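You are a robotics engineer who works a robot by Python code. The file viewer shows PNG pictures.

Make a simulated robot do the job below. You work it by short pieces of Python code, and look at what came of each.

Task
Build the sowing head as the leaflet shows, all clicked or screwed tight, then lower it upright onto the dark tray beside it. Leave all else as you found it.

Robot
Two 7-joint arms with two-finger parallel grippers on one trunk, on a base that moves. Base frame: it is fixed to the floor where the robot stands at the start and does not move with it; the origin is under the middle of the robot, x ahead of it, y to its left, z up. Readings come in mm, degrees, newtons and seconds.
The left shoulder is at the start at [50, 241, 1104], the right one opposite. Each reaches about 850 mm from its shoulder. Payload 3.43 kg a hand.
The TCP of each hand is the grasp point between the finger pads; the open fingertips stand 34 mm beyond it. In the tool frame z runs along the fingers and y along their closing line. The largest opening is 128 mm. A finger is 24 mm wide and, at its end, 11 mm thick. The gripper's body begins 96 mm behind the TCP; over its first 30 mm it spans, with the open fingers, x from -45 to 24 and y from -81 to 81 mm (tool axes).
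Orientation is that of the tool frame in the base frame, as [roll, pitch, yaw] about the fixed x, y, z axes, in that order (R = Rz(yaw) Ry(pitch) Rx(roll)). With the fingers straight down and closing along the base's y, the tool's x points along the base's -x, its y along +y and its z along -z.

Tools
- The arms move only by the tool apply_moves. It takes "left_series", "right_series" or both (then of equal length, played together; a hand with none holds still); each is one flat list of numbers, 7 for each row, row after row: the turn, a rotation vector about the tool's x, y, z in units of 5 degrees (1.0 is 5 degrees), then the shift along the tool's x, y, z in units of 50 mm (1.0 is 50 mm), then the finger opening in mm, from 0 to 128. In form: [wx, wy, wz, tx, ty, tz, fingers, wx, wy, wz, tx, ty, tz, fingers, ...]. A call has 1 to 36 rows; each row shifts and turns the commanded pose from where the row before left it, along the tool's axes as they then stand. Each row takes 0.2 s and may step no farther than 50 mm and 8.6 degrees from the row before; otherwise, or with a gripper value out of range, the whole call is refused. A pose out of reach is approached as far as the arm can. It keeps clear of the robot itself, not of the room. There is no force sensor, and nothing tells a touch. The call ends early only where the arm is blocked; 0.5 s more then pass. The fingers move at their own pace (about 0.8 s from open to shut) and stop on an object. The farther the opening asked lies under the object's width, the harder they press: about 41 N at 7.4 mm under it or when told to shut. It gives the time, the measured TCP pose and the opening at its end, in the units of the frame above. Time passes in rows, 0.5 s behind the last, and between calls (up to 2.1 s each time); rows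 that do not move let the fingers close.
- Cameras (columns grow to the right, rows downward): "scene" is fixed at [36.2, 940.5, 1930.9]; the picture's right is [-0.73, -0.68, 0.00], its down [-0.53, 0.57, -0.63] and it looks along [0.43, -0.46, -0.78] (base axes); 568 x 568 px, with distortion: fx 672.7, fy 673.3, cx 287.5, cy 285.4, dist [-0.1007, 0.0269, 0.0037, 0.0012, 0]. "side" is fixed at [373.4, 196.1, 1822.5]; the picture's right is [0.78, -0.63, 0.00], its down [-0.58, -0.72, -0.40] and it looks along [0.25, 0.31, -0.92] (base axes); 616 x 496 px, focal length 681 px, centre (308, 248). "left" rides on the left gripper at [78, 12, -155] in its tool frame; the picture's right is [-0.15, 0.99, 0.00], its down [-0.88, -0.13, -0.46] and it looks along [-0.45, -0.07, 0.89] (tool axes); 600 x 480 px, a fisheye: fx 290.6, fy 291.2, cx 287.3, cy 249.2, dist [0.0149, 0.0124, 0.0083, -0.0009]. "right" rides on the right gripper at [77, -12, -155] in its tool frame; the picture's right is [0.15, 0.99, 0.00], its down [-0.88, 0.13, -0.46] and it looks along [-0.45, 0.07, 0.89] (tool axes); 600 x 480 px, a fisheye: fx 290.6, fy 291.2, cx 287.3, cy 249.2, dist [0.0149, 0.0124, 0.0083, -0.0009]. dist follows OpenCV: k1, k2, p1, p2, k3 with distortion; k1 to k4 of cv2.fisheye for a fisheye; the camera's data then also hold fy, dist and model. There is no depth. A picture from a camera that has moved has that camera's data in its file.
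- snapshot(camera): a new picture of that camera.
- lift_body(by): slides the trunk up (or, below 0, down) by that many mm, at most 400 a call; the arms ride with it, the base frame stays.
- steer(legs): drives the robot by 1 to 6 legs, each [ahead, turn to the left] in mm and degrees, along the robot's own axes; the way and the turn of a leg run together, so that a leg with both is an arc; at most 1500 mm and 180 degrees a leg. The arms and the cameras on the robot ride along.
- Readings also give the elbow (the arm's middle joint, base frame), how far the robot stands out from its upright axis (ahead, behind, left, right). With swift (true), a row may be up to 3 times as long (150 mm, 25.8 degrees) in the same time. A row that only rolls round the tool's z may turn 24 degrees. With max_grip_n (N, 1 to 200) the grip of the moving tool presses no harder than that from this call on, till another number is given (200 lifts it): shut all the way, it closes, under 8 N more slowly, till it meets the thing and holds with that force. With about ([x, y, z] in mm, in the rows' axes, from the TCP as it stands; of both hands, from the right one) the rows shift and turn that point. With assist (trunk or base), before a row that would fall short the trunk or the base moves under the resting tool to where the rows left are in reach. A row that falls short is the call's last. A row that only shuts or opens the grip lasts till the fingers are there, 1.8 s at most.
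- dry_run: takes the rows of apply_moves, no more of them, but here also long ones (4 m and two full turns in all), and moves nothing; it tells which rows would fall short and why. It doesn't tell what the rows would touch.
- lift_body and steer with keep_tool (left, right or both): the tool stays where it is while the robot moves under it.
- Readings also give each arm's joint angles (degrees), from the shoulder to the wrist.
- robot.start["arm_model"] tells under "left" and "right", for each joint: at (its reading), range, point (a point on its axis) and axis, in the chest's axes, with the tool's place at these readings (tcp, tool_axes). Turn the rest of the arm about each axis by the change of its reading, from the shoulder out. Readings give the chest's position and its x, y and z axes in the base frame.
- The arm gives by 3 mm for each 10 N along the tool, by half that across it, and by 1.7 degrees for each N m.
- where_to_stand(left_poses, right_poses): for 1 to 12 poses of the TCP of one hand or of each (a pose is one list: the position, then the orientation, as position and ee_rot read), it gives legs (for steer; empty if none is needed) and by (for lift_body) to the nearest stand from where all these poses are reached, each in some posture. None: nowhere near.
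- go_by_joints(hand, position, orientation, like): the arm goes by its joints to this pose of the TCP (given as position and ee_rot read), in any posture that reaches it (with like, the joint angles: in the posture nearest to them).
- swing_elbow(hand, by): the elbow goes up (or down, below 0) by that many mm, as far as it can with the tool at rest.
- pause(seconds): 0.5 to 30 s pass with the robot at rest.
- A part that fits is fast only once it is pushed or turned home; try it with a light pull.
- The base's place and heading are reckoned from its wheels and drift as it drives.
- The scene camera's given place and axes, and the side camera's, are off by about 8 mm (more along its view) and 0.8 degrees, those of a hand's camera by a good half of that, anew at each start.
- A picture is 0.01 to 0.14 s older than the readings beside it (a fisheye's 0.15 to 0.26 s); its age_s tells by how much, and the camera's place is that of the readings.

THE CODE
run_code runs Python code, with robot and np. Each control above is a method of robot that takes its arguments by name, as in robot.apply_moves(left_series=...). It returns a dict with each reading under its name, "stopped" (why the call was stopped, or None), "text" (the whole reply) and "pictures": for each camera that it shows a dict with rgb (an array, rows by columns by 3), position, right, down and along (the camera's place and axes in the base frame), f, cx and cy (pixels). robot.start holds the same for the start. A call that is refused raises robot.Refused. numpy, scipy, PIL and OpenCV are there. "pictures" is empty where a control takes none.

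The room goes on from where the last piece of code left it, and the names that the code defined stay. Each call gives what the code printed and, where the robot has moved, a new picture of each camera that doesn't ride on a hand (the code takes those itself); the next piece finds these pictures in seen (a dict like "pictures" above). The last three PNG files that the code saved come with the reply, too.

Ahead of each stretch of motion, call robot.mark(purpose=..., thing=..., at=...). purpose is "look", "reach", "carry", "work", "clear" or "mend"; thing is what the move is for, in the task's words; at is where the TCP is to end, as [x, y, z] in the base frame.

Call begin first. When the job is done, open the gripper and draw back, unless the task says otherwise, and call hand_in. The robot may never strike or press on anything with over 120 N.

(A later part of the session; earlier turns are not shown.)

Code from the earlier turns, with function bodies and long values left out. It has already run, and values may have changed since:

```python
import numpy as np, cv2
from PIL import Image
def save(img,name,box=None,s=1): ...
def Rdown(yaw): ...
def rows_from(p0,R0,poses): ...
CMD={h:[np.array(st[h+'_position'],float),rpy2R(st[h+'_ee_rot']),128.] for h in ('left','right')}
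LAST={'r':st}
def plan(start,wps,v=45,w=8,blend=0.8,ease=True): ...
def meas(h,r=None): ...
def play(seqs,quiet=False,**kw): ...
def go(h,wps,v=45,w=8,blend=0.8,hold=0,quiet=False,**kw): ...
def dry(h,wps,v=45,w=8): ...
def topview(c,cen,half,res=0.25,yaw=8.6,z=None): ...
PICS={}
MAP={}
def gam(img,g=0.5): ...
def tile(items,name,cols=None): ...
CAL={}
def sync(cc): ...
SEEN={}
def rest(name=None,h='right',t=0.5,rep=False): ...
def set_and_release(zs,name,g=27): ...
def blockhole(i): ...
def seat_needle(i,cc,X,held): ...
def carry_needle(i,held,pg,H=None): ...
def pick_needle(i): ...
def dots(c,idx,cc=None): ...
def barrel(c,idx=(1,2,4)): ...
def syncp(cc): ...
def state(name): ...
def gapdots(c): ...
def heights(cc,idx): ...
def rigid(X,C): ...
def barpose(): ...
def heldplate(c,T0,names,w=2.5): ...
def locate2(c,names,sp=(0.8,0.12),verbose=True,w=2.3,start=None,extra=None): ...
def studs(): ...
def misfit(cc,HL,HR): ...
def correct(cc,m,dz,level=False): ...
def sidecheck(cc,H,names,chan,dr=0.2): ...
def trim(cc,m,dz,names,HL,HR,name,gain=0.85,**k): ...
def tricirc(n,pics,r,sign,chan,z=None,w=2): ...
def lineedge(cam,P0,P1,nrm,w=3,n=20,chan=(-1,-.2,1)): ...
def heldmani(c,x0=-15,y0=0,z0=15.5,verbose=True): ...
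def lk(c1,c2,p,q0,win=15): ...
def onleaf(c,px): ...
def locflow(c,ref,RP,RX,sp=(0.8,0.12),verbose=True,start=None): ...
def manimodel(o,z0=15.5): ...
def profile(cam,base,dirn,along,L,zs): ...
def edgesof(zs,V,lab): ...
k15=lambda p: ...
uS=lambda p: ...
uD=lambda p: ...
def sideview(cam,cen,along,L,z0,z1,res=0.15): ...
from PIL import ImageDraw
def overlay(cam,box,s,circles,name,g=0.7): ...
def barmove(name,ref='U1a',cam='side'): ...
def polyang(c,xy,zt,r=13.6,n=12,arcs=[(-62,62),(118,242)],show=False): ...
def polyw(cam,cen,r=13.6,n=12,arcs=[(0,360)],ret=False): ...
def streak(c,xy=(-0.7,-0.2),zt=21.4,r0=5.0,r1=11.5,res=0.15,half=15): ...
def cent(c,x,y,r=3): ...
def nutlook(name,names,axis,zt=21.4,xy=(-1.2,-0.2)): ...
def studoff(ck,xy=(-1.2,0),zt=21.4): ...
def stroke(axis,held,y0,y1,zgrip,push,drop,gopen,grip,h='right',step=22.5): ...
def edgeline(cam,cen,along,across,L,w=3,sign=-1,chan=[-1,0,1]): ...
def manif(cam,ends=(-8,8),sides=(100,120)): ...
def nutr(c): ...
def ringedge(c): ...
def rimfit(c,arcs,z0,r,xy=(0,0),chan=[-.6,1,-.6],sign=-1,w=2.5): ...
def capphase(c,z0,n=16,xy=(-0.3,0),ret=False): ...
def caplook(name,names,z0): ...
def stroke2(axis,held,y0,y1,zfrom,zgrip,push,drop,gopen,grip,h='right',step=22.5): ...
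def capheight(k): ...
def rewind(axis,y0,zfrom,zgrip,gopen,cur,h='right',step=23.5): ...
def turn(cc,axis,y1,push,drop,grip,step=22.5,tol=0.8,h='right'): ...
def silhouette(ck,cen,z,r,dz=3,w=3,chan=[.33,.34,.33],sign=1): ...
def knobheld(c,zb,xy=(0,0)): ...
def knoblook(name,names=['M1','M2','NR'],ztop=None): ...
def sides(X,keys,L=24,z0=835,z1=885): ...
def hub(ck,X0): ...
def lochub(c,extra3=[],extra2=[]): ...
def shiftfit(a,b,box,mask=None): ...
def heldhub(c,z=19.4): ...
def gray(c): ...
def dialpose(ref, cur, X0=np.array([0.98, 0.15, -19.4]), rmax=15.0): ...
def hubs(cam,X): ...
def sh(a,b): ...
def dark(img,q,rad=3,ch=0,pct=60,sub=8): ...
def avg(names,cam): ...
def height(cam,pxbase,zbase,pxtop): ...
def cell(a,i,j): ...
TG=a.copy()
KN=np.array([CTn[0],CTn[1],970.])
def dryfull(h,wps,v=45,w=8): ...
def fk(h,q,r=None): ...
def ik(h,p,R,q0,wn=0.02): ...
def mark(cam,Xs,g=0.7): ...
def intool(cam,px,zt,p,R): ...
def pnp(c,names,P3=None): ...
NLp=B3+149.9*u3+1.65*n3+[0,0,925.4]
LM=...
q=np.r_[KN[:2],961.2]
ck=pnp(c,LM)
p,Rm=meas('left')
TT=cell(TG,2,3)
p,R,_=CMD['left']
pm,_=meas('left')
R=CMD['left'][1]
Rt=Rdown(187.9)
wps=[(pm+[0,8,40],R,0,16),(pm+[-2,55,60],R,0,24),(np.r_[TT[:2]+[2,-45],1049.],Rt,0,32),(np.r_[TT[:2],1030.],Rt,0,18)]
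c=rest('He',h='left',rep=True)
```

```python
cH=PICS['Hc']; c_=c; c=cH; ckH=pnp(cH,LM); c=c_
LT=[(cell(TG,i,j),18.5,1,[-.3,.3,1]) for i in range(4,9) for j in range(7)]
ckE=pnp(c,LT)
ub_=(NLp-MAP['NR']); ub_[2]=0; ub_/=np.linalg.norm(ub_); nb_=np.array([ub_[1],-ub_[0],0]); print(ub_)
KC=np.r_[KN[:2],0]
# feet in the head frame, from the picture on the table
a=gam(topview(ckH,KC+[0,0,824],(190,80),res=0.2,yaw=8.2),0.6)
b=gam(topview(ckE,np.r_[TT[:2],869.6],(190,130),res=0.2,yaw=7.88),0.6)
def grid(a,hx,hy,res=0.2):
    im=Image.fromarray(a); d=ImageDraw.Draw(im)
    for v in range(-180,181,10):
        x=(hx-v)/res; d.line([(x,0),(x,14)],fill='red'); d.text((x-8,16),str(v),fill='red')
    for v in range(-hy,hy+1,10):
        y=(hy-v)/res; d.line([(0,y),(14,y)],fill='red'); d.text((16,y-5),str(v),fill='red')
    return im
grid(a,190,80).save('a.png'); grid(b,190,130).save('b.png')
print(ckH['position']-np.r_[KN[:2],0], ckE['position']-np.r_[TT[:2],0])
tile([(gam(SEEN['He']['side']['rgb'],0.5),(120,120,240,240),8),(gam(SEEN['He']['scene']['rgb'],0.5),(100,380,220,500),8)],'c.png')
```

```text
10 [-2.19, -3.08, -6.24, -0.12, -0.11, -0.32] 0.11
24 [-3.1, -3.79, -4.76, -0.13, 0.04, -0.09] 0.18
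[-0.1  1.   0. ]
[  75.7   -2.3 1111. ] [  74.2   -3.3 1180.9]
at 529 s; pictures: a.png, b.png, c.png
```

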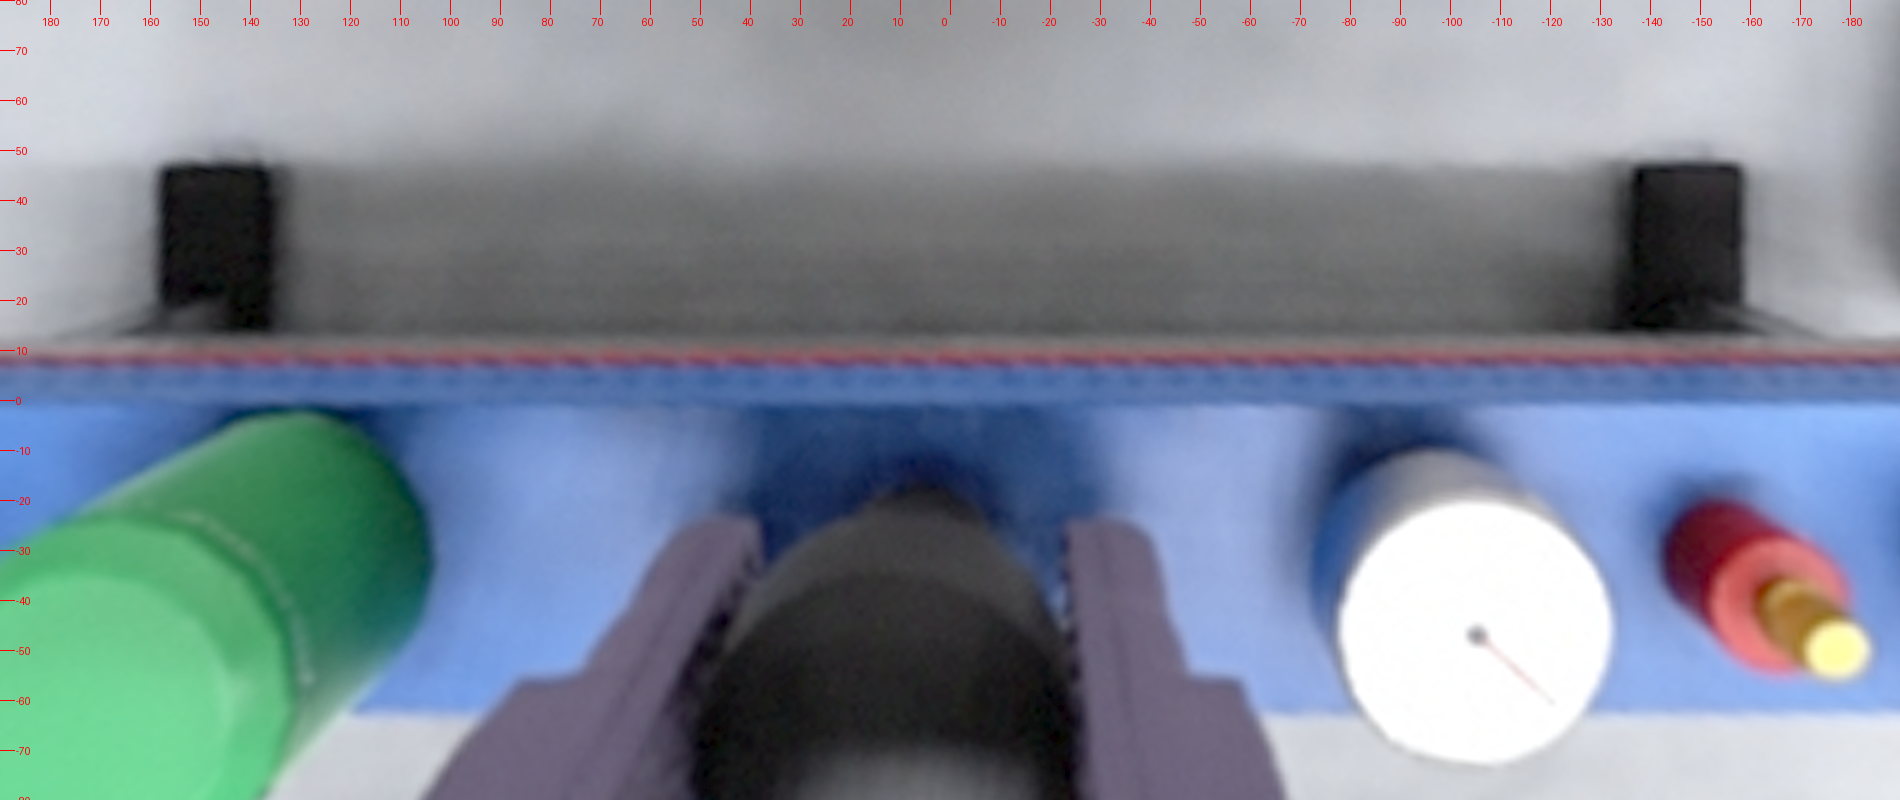

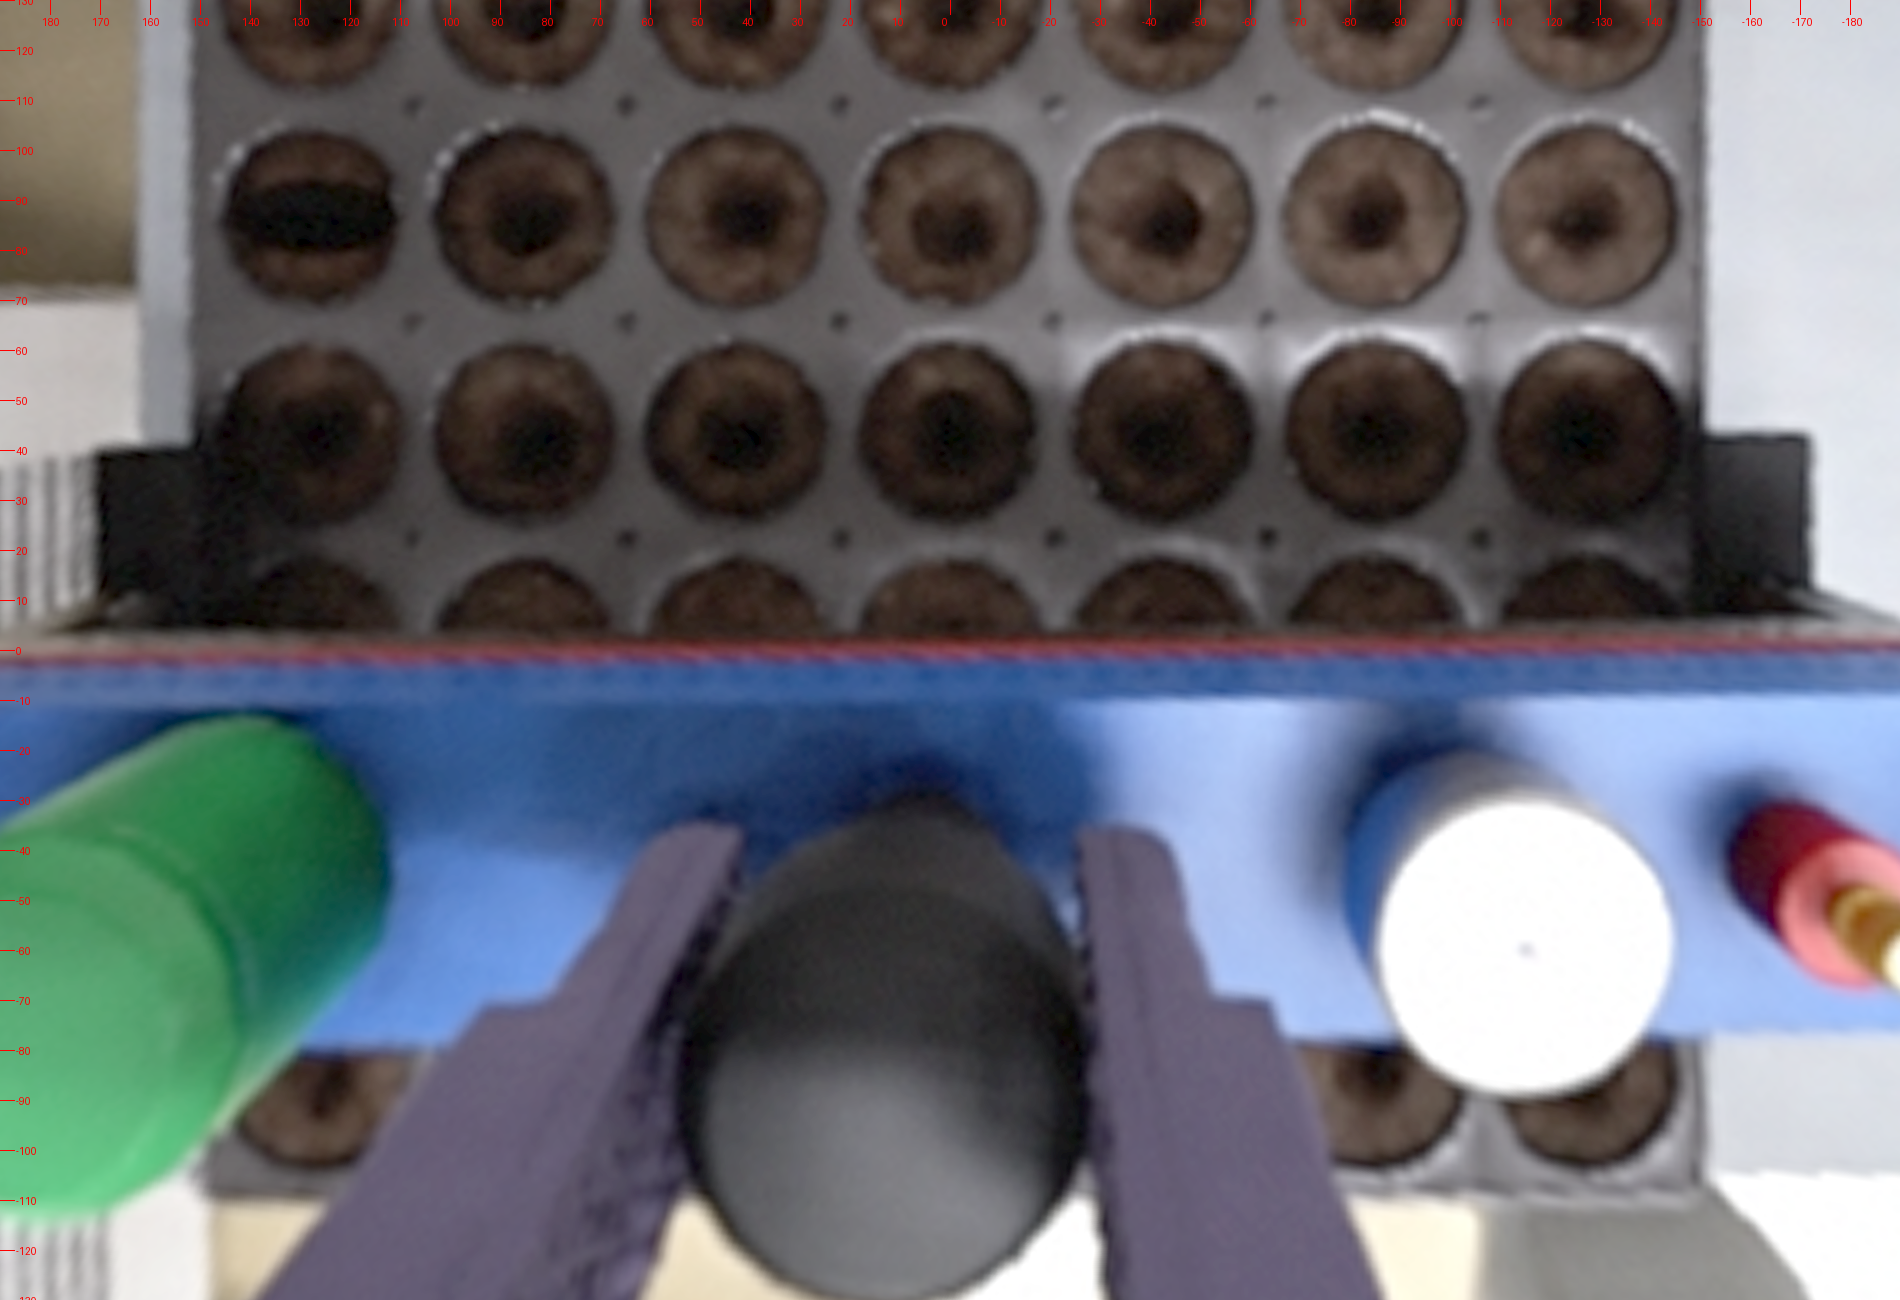

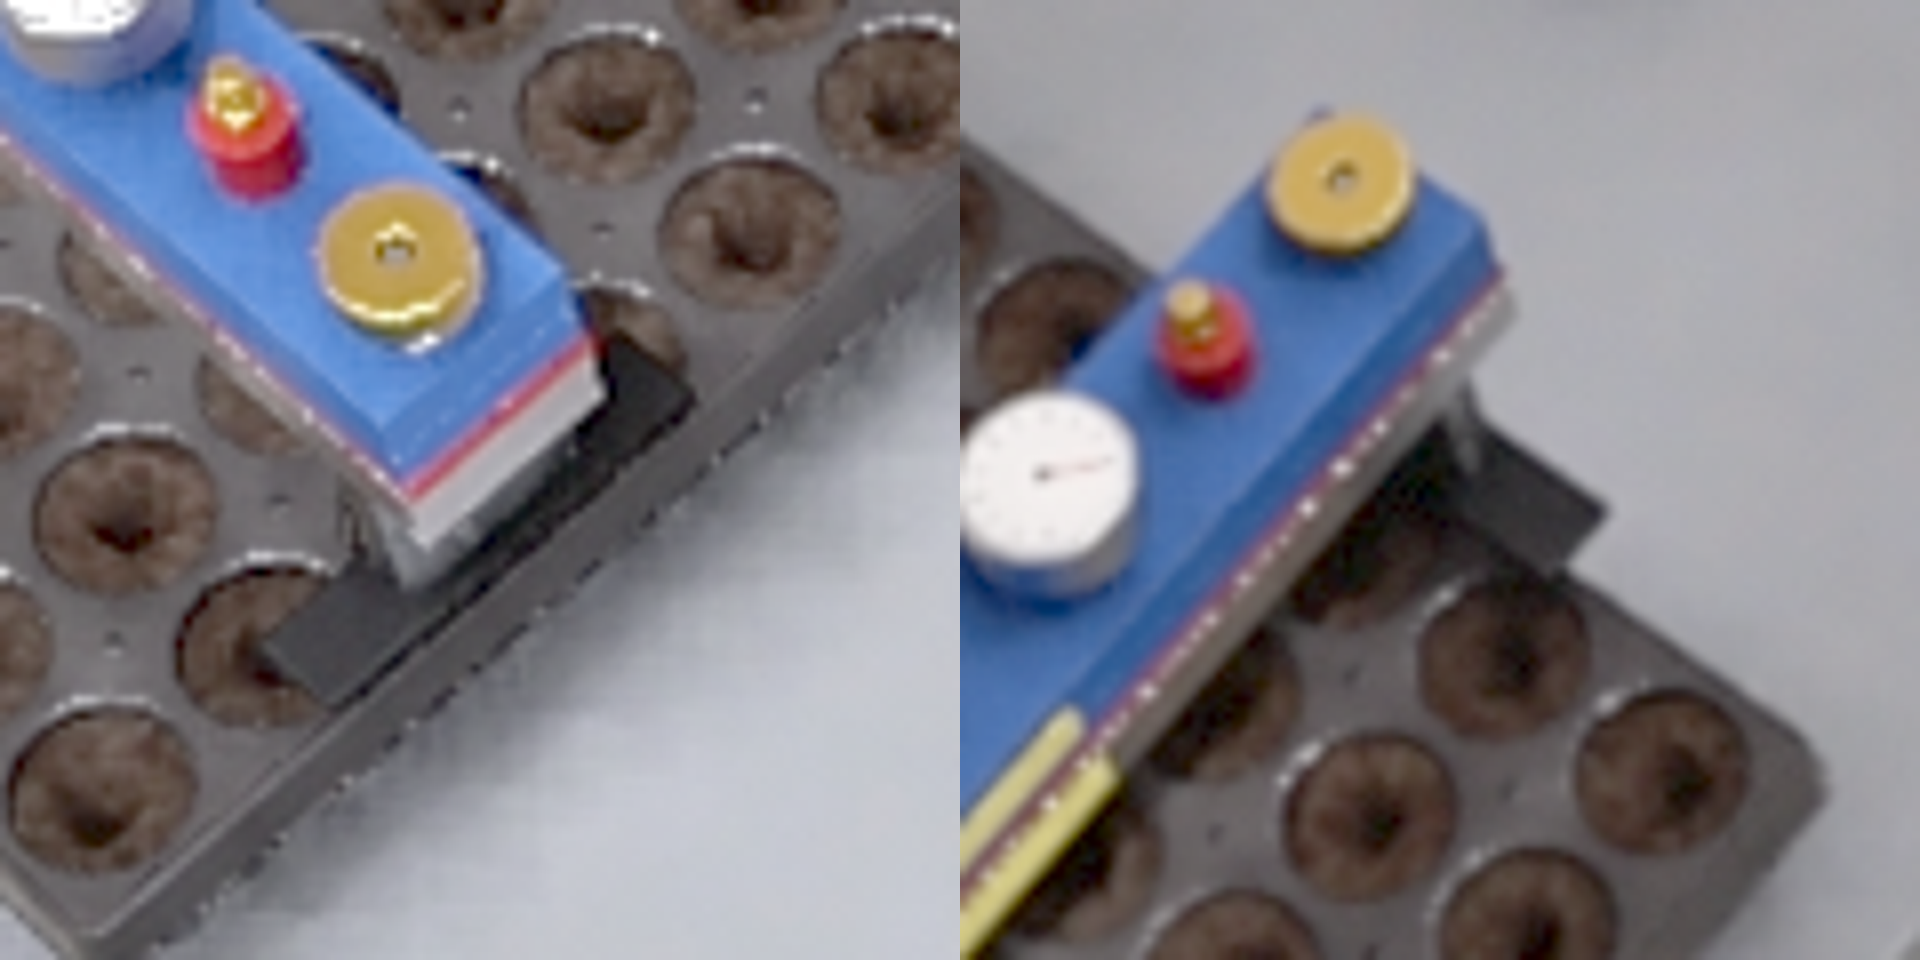

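```python
p,R,_=CMD['left']; Rt=Rdown(187.45)
q=p+[1.2,1.0,0]
rows=[(q+[0,0,-z],Rt,0) for z in (4,10,15,18,20,21.5)]
play({'left':rows},quiet=True)
c=rest('Hf',h='left',rep=True)
ckF=pnp(c,LT); print(ckF['position']-np.r_[TT[:2],0])
for bx in ((372,195,400,235),(150,220,185,270)):
    print(np.round(shiftfit(PICS['He']['rgb'],c['rgb'],bx),2))
grid(gam(topview(ckF,np.r_[TT[:2],873.],(190,130),res=0.2,yaw=7.88),0.55),190,130).save('b.png')
tile([(gam(SEEN['Hf']['side']['rgb'],0.5),(120,120,240,240),8),(gam(SEEN['Hf']['scene']['rgb'],0.5),(100,380,220,500),8)],'c.png')
```

```text
left t=531.0 p=[ 527.7  859.2 1012.3] err=[-1.6 -1.8  3.8] rerr=[-0.03, 0.2, 0.15] g=37.9 q=[98, 79, -87, 116, -84, 99, 37] 
25 [-3.95, -3.13, -4.63, -0.05, -0.35, -0.3] 0.21
[  74.6   -4.6 1161. ]
[-0.1  0.1]
[0.2 0.1]
at 531 s; pictures: scene, side, b.png, c.png
```

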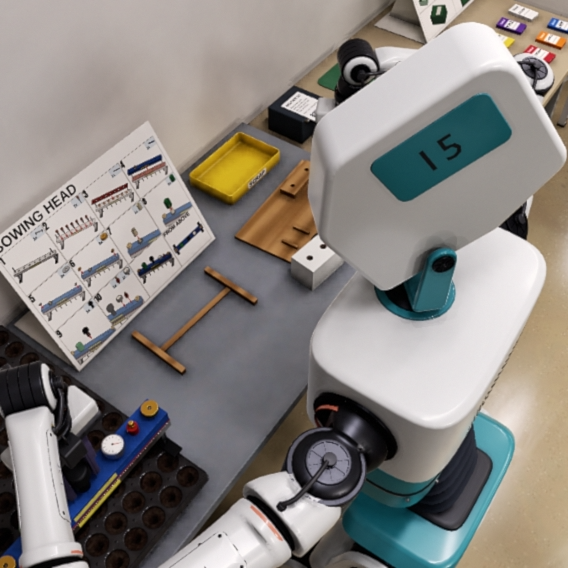

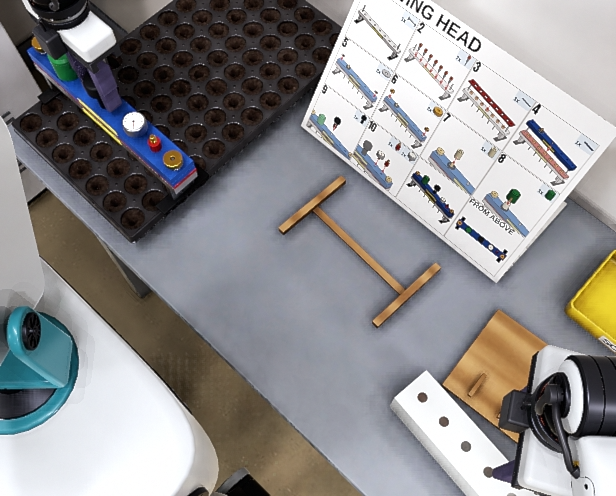

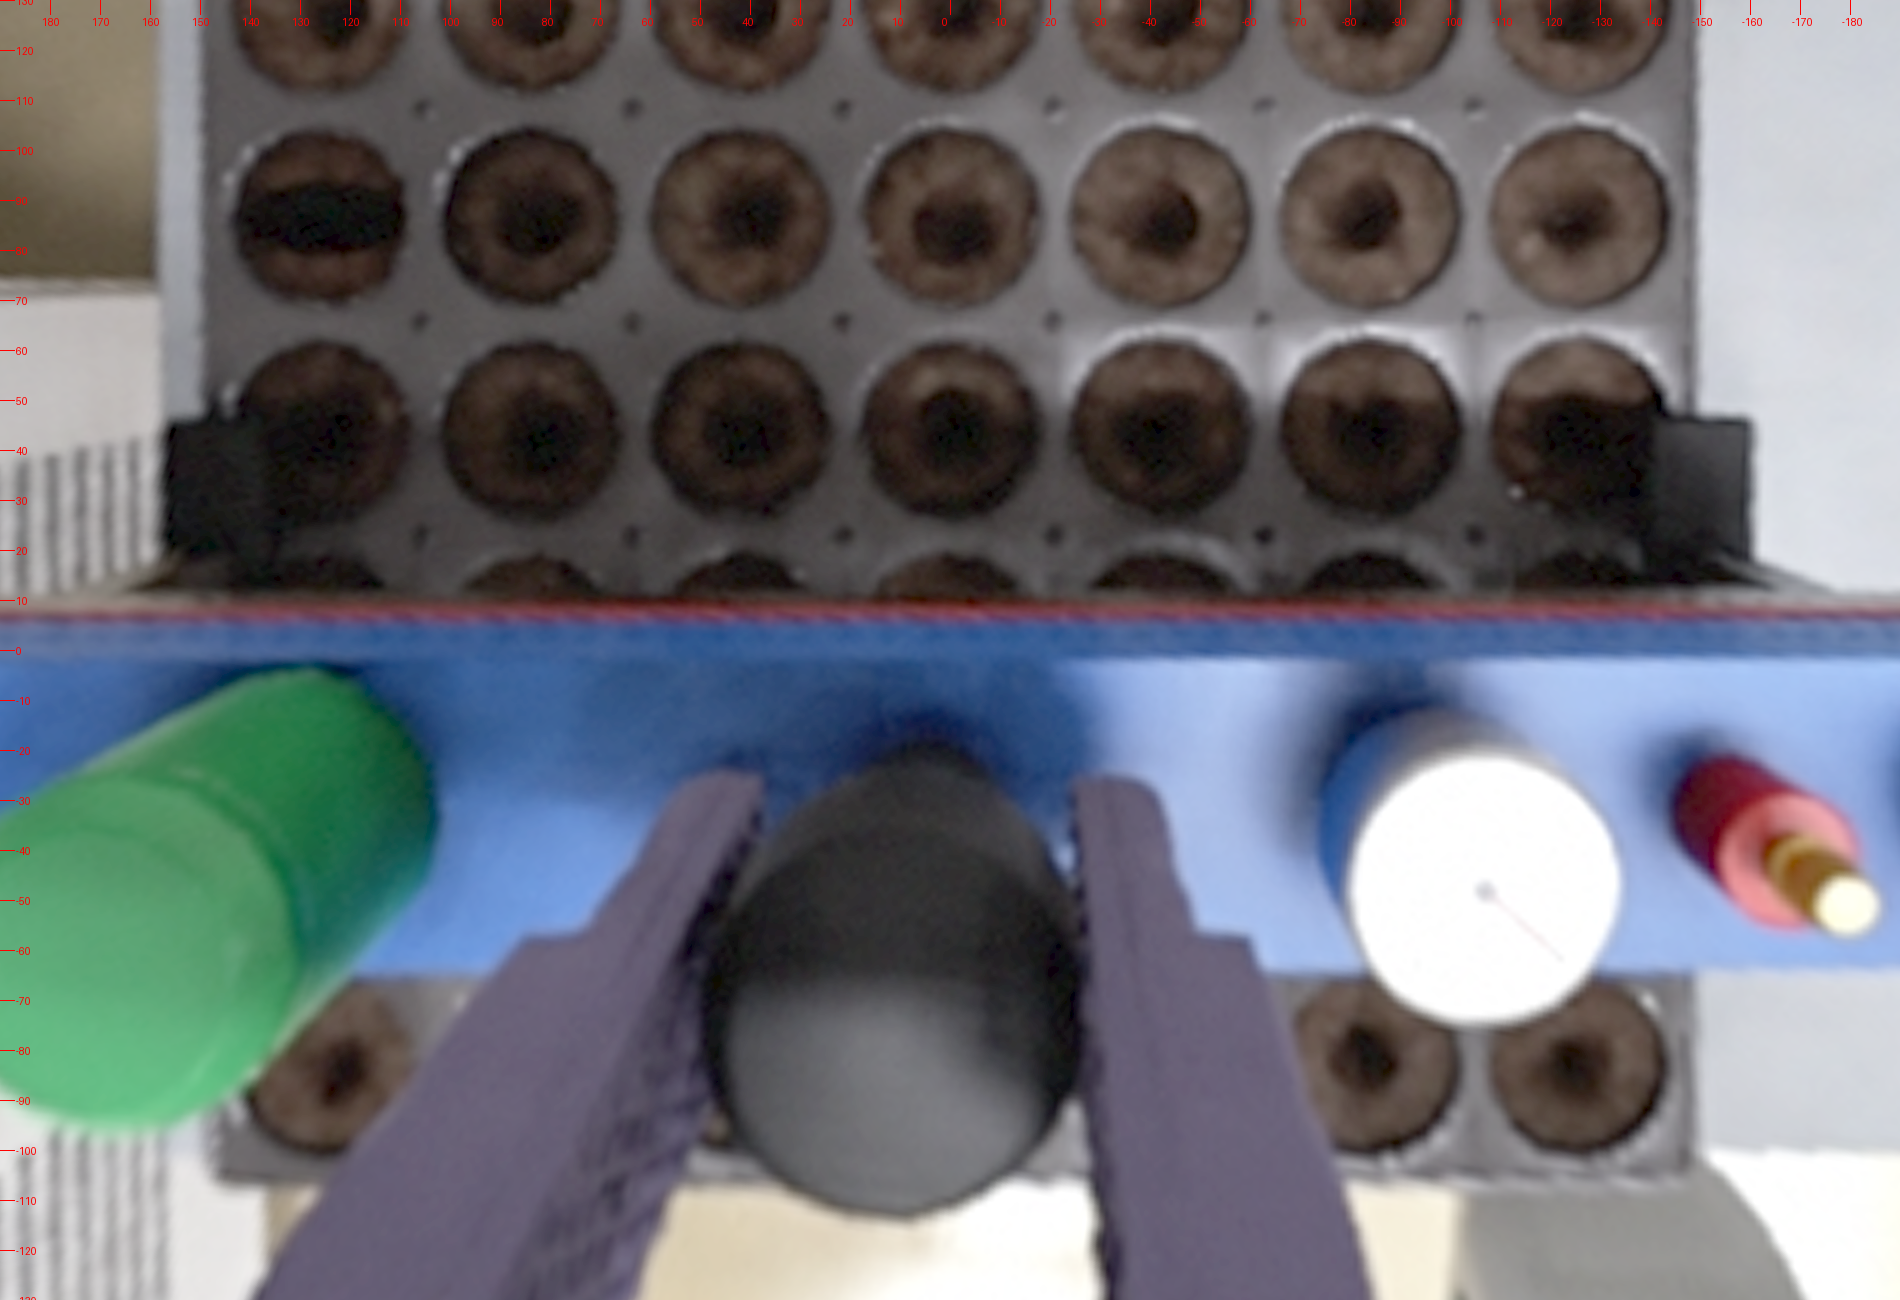

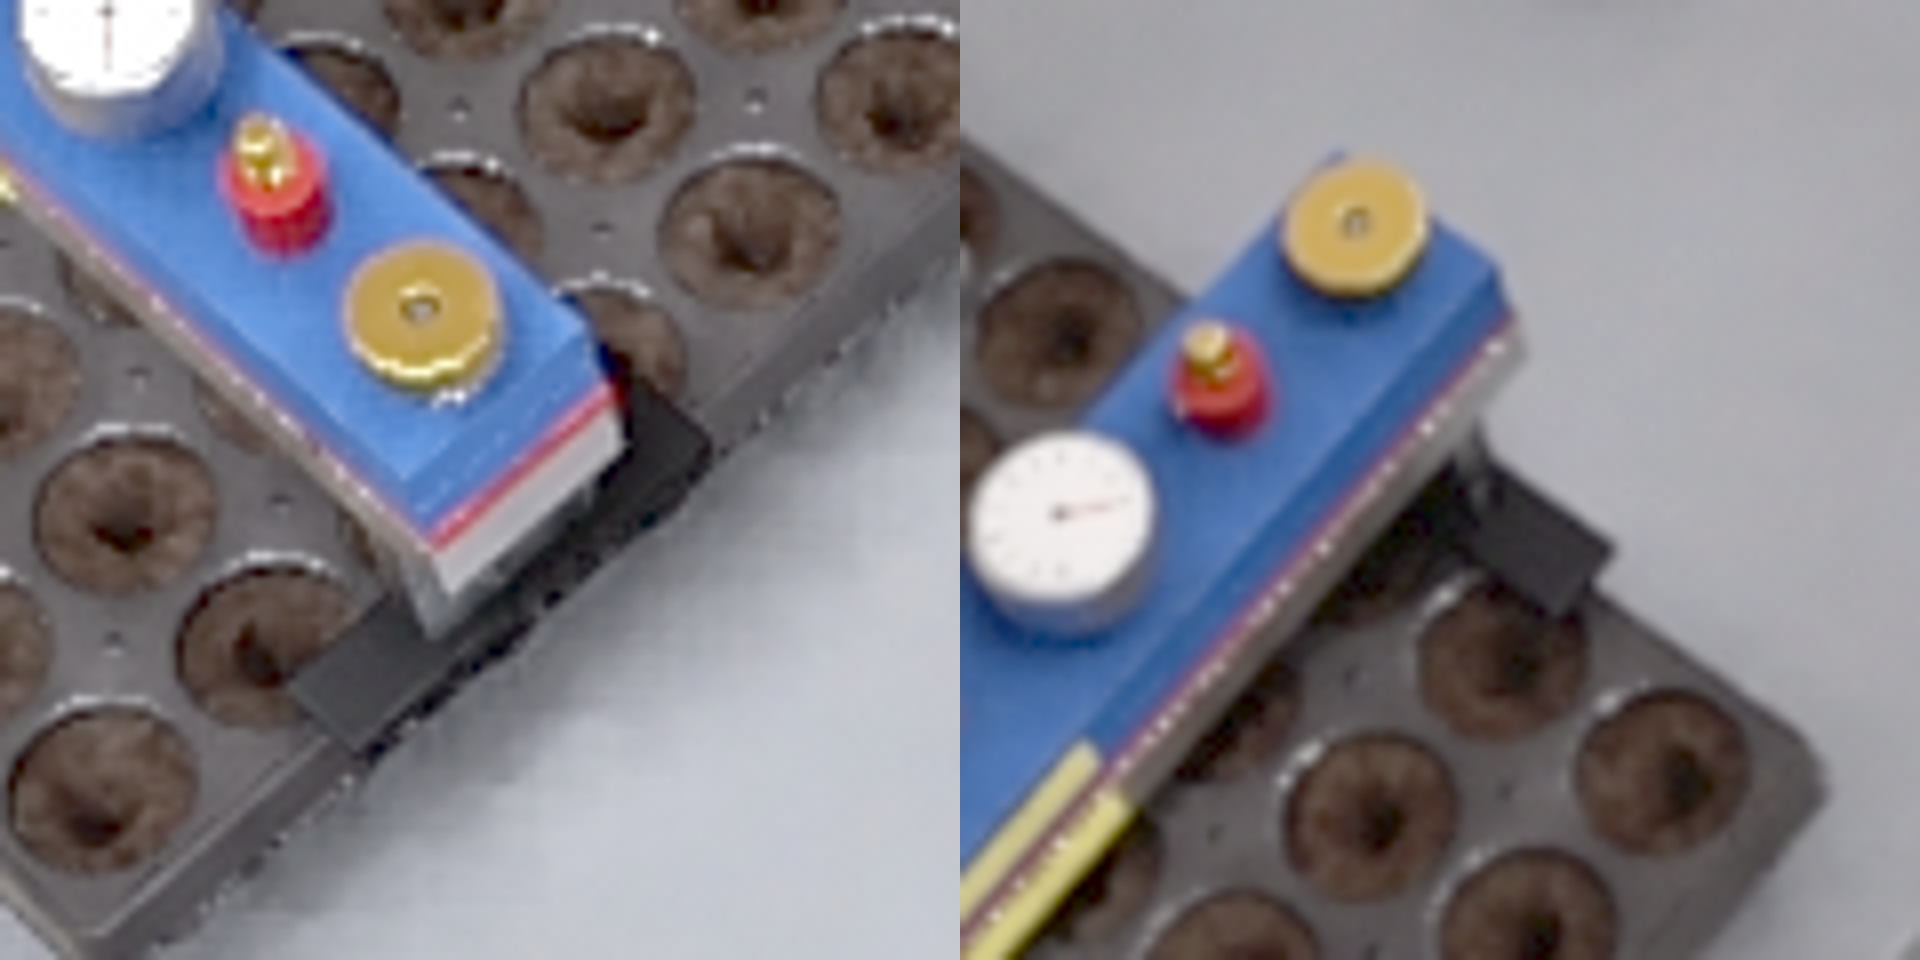

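```python
p,R,_=CMD['left']
pn=p+[0,0,1.5]
end=pn+[10,0,125]
wps=[(pn+[0,0,55],R,66,20),(end,R,80,30)]
s=[(pn,R,0),(pn,R,62)]+plan((pn,R,62),wps)
print(robot.dry_run(left_series=rows_from(p,R,s))['text'])
```

```text
every row is in reach
at 531 s; pictures: scene, side
```

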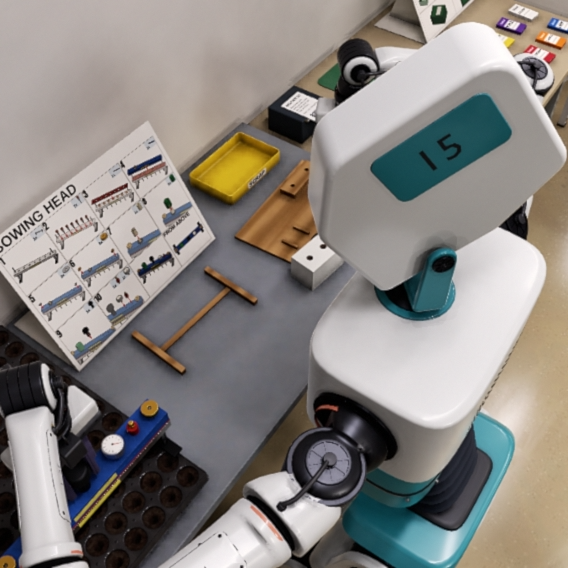

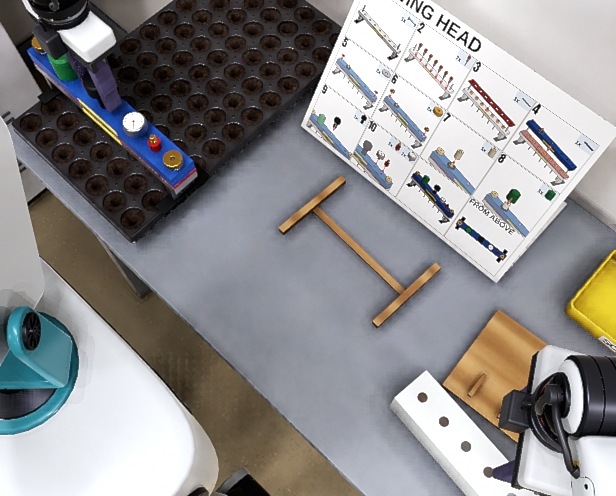

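```python
robot.mark(purpose='clear',thing='sowing head',at=end.tolist())
play({'left':s},quiet=True)
c=rest('Hg',h='left',rep=True)
save(gam(c['rgb'],0.6),'a.png',(80,40,520,330),4)
tile([(gam(SEEN['Hg']['side']['rgb'],0.55),(0,0,240,240),4),(gam(SEEN['Hg']['scene']['rgb'],0.55),(0,328,240,568),4)],'b.png')
print(shiftfit(SEEN['Hf']['side']['rgb'],SEEN['Hg']['side']['rgb'],(140,130,195,180)), shiftfit(CAL['D0']['rgb'],SEEN['Hg']['side']['rgb'],(200,60,280,130)))
tile([(CAL['D0']['rgb'],(0,0,616,496),1),(SEEN['Hg']['side']['rgb'],(0,0,616,496),1),(CAL['S0']['rgb'],(0,0,568,496),1),(SEEN['Hg']['scene']['rgb'],(0,0,568,496),1)],'c.png',cols=2)
```

```text
left t=534.7 p=[ 538.2  860.8 1136.2] err=[-1.1 -0.2  1.2] rerr=[0.14, -0.28, 0.25] g=80.4 q=[117, 70, -87, 103, -74, 115, 37] 
[ 0. -0.] [ 0.1 -0.1]
at 535 s; pictures: scene, side, a.png, b.png, c.png
```

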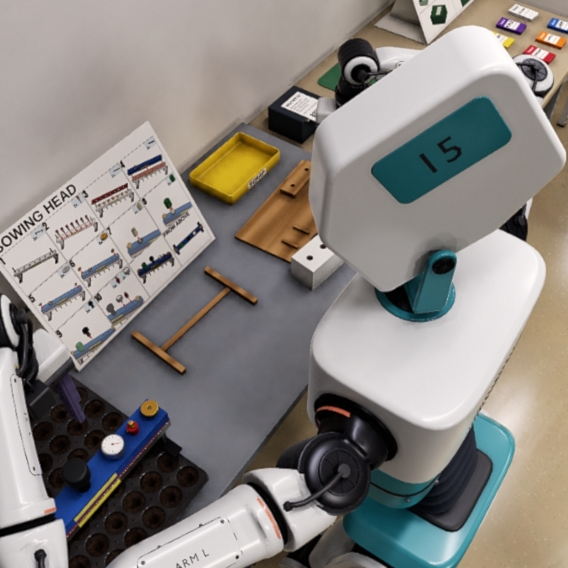

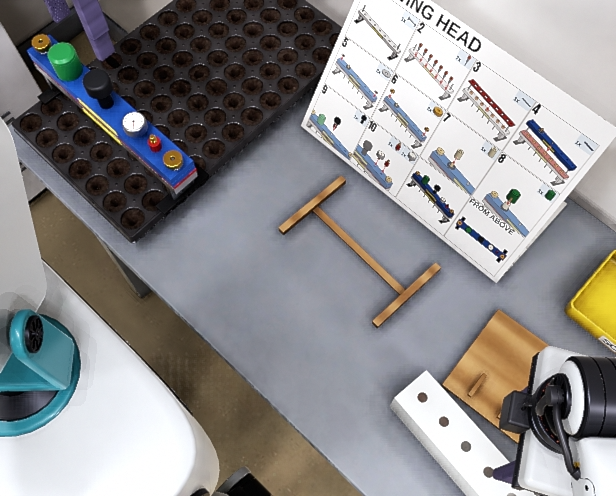

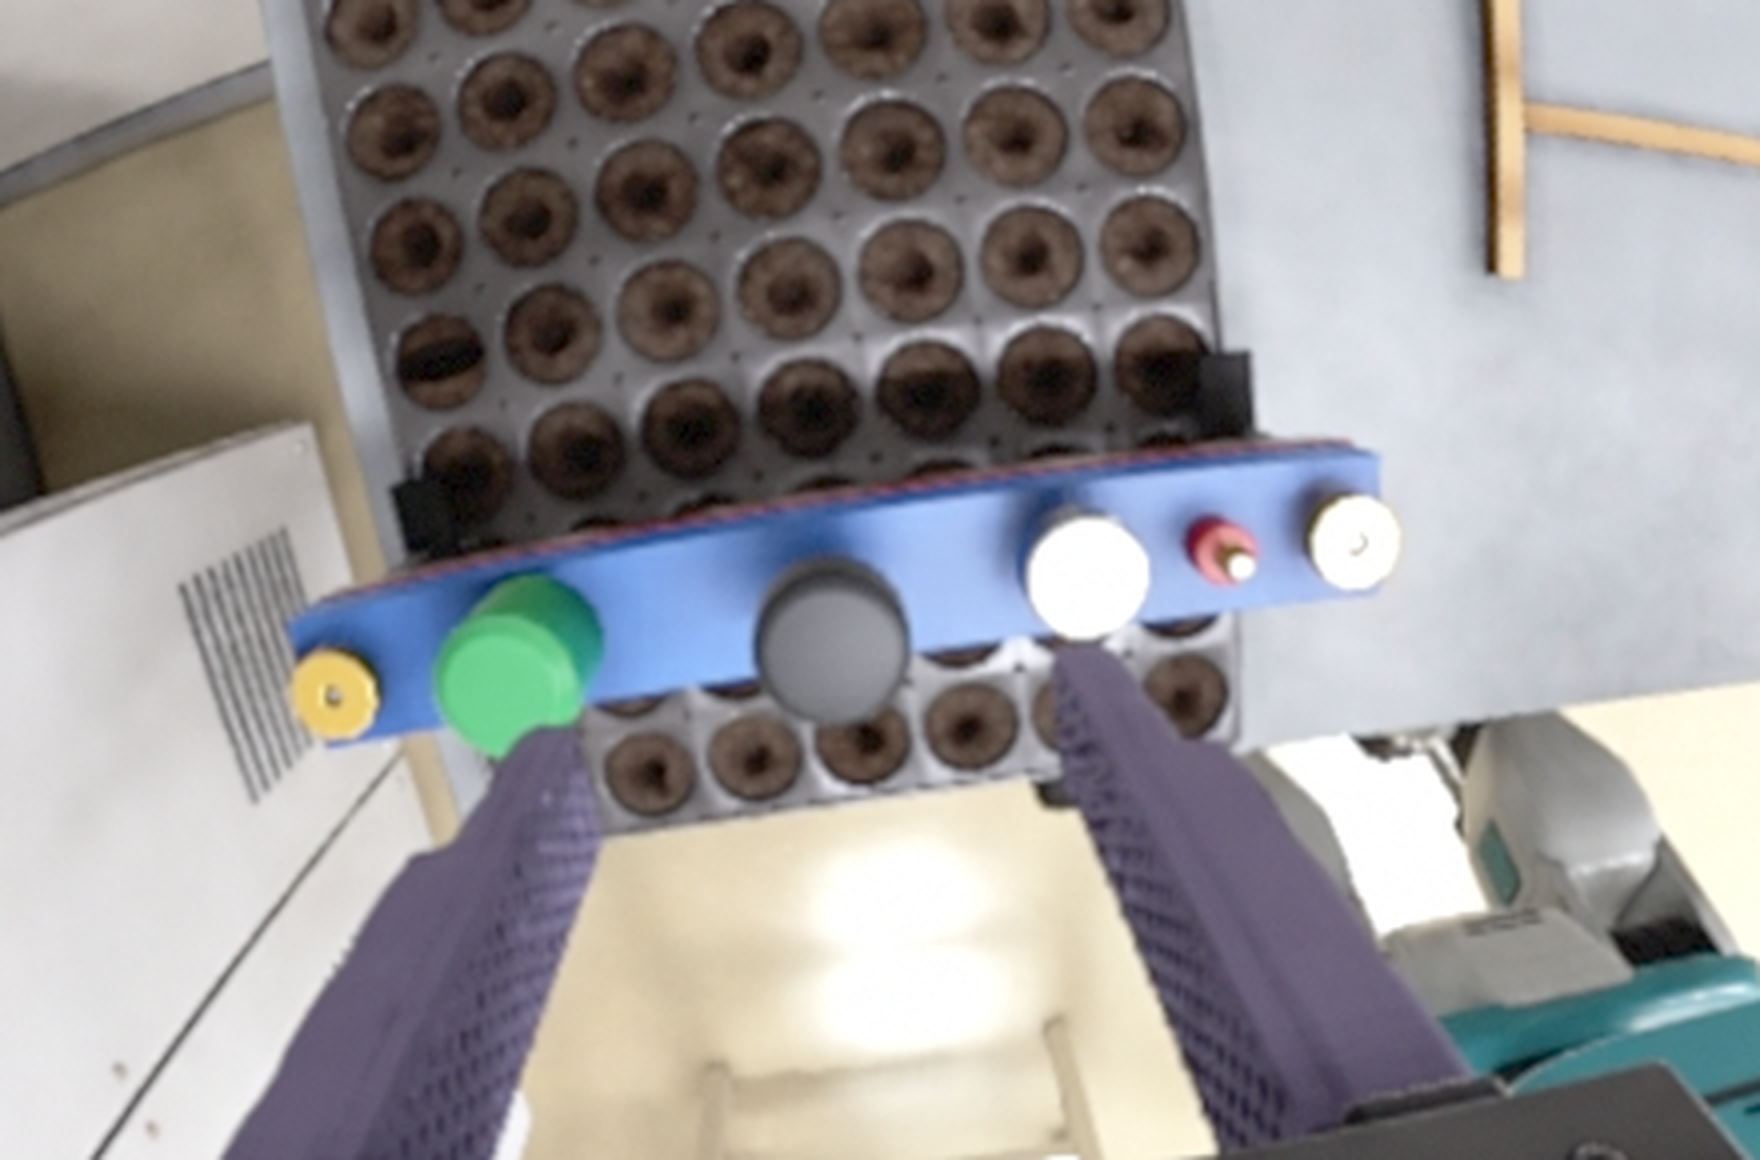

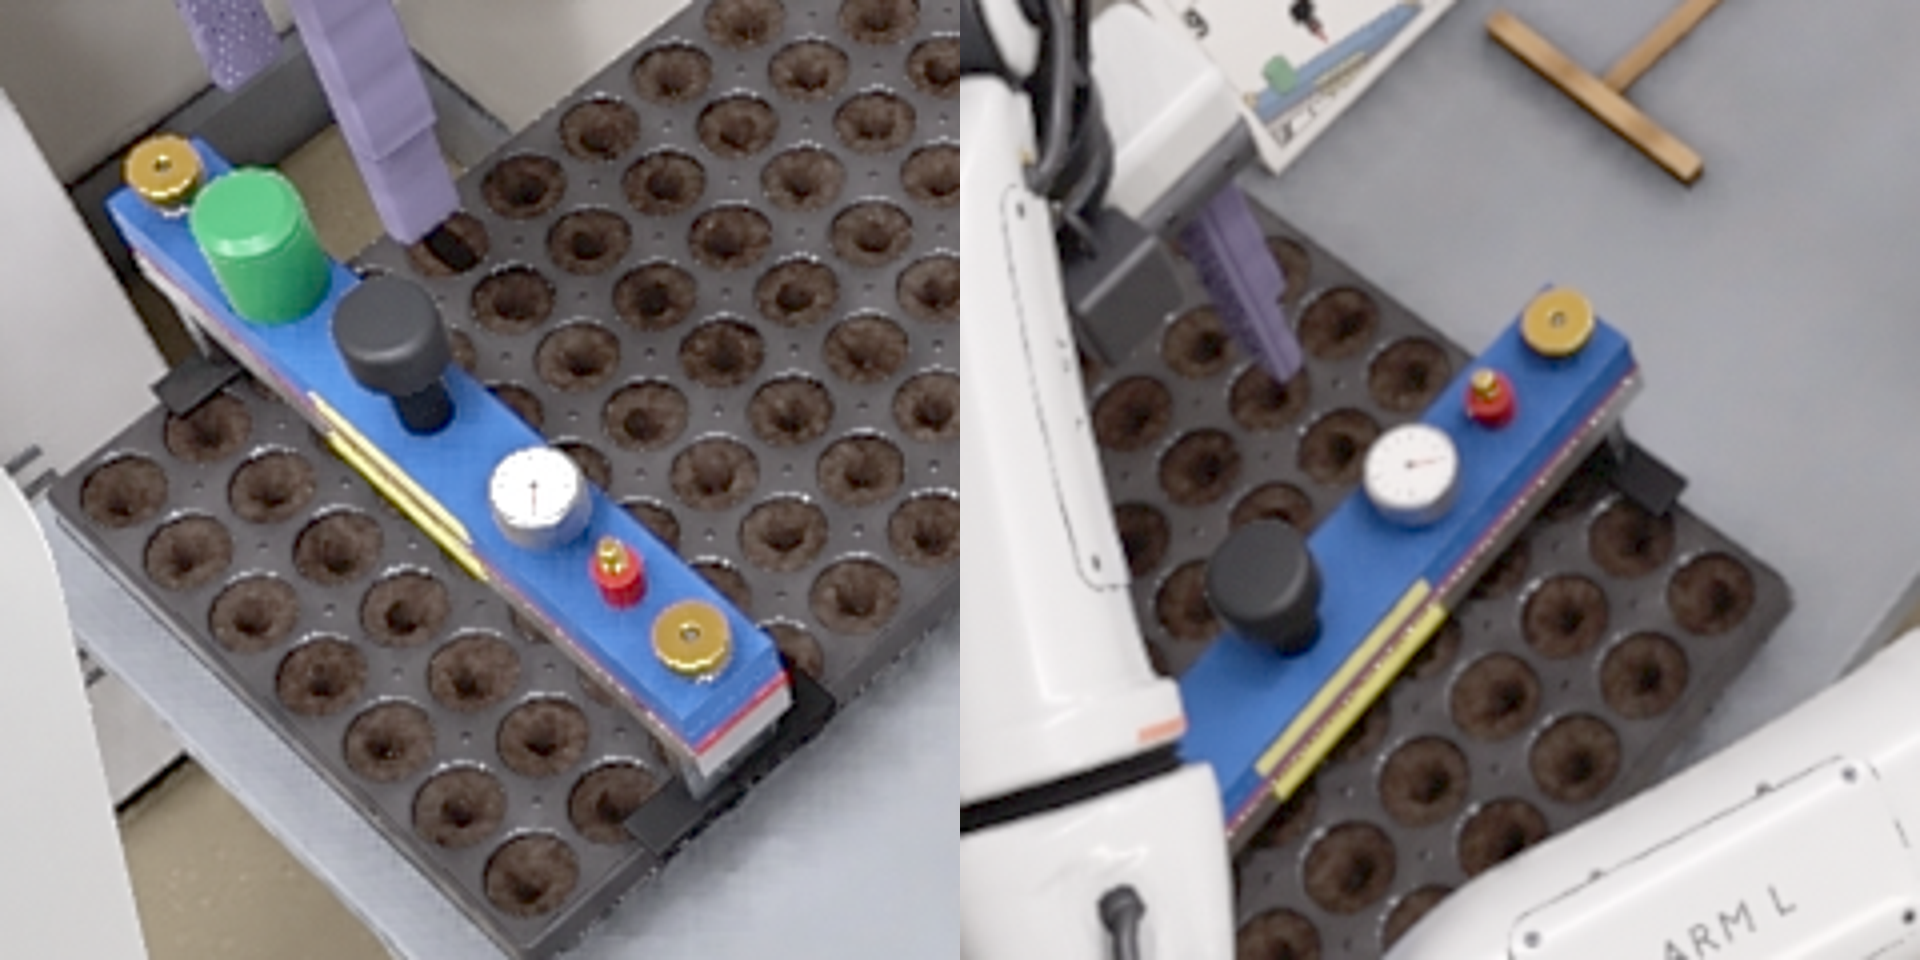

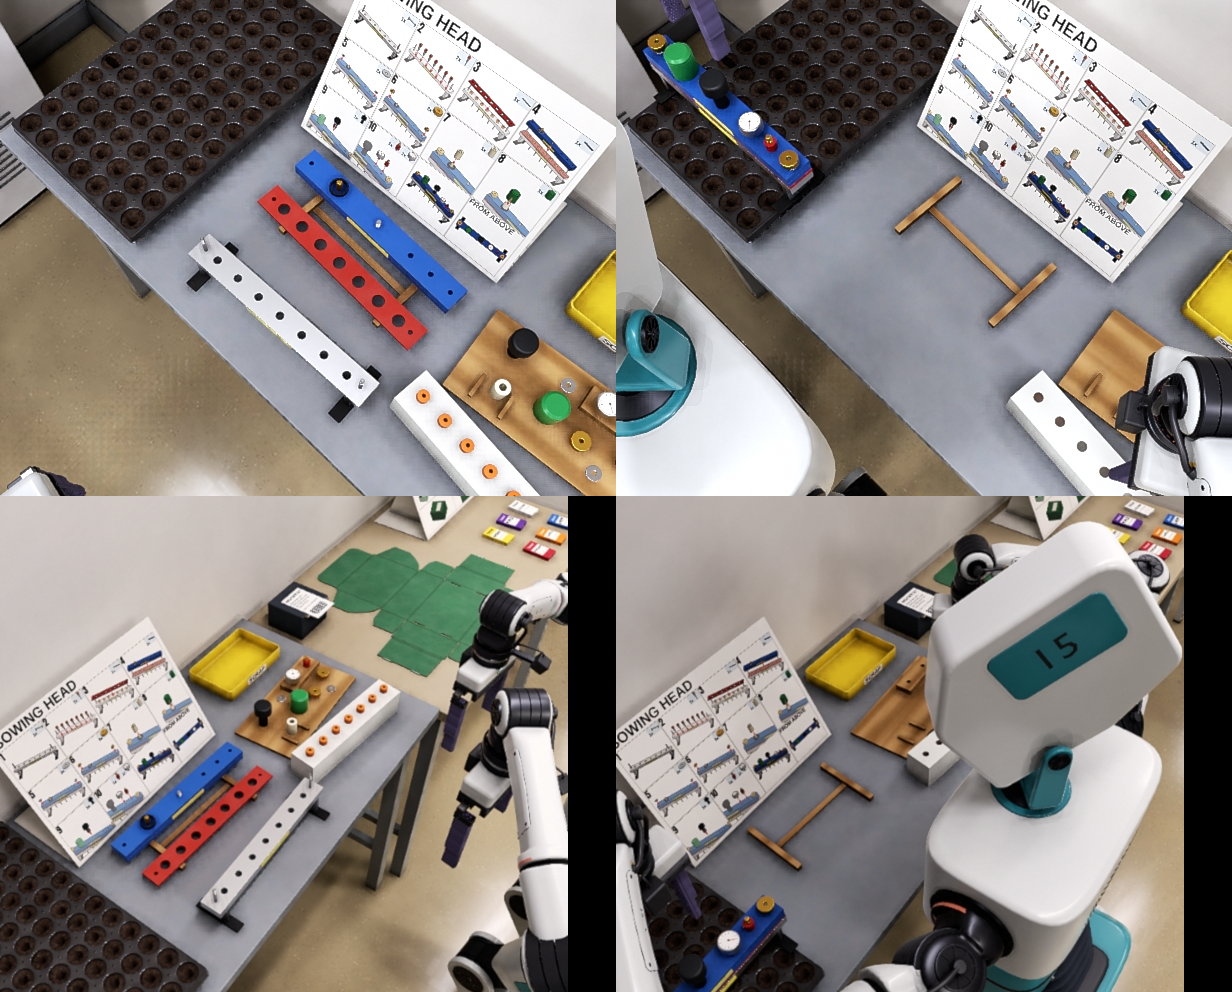

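Request:
hand_in()

```text
Handed in.
```

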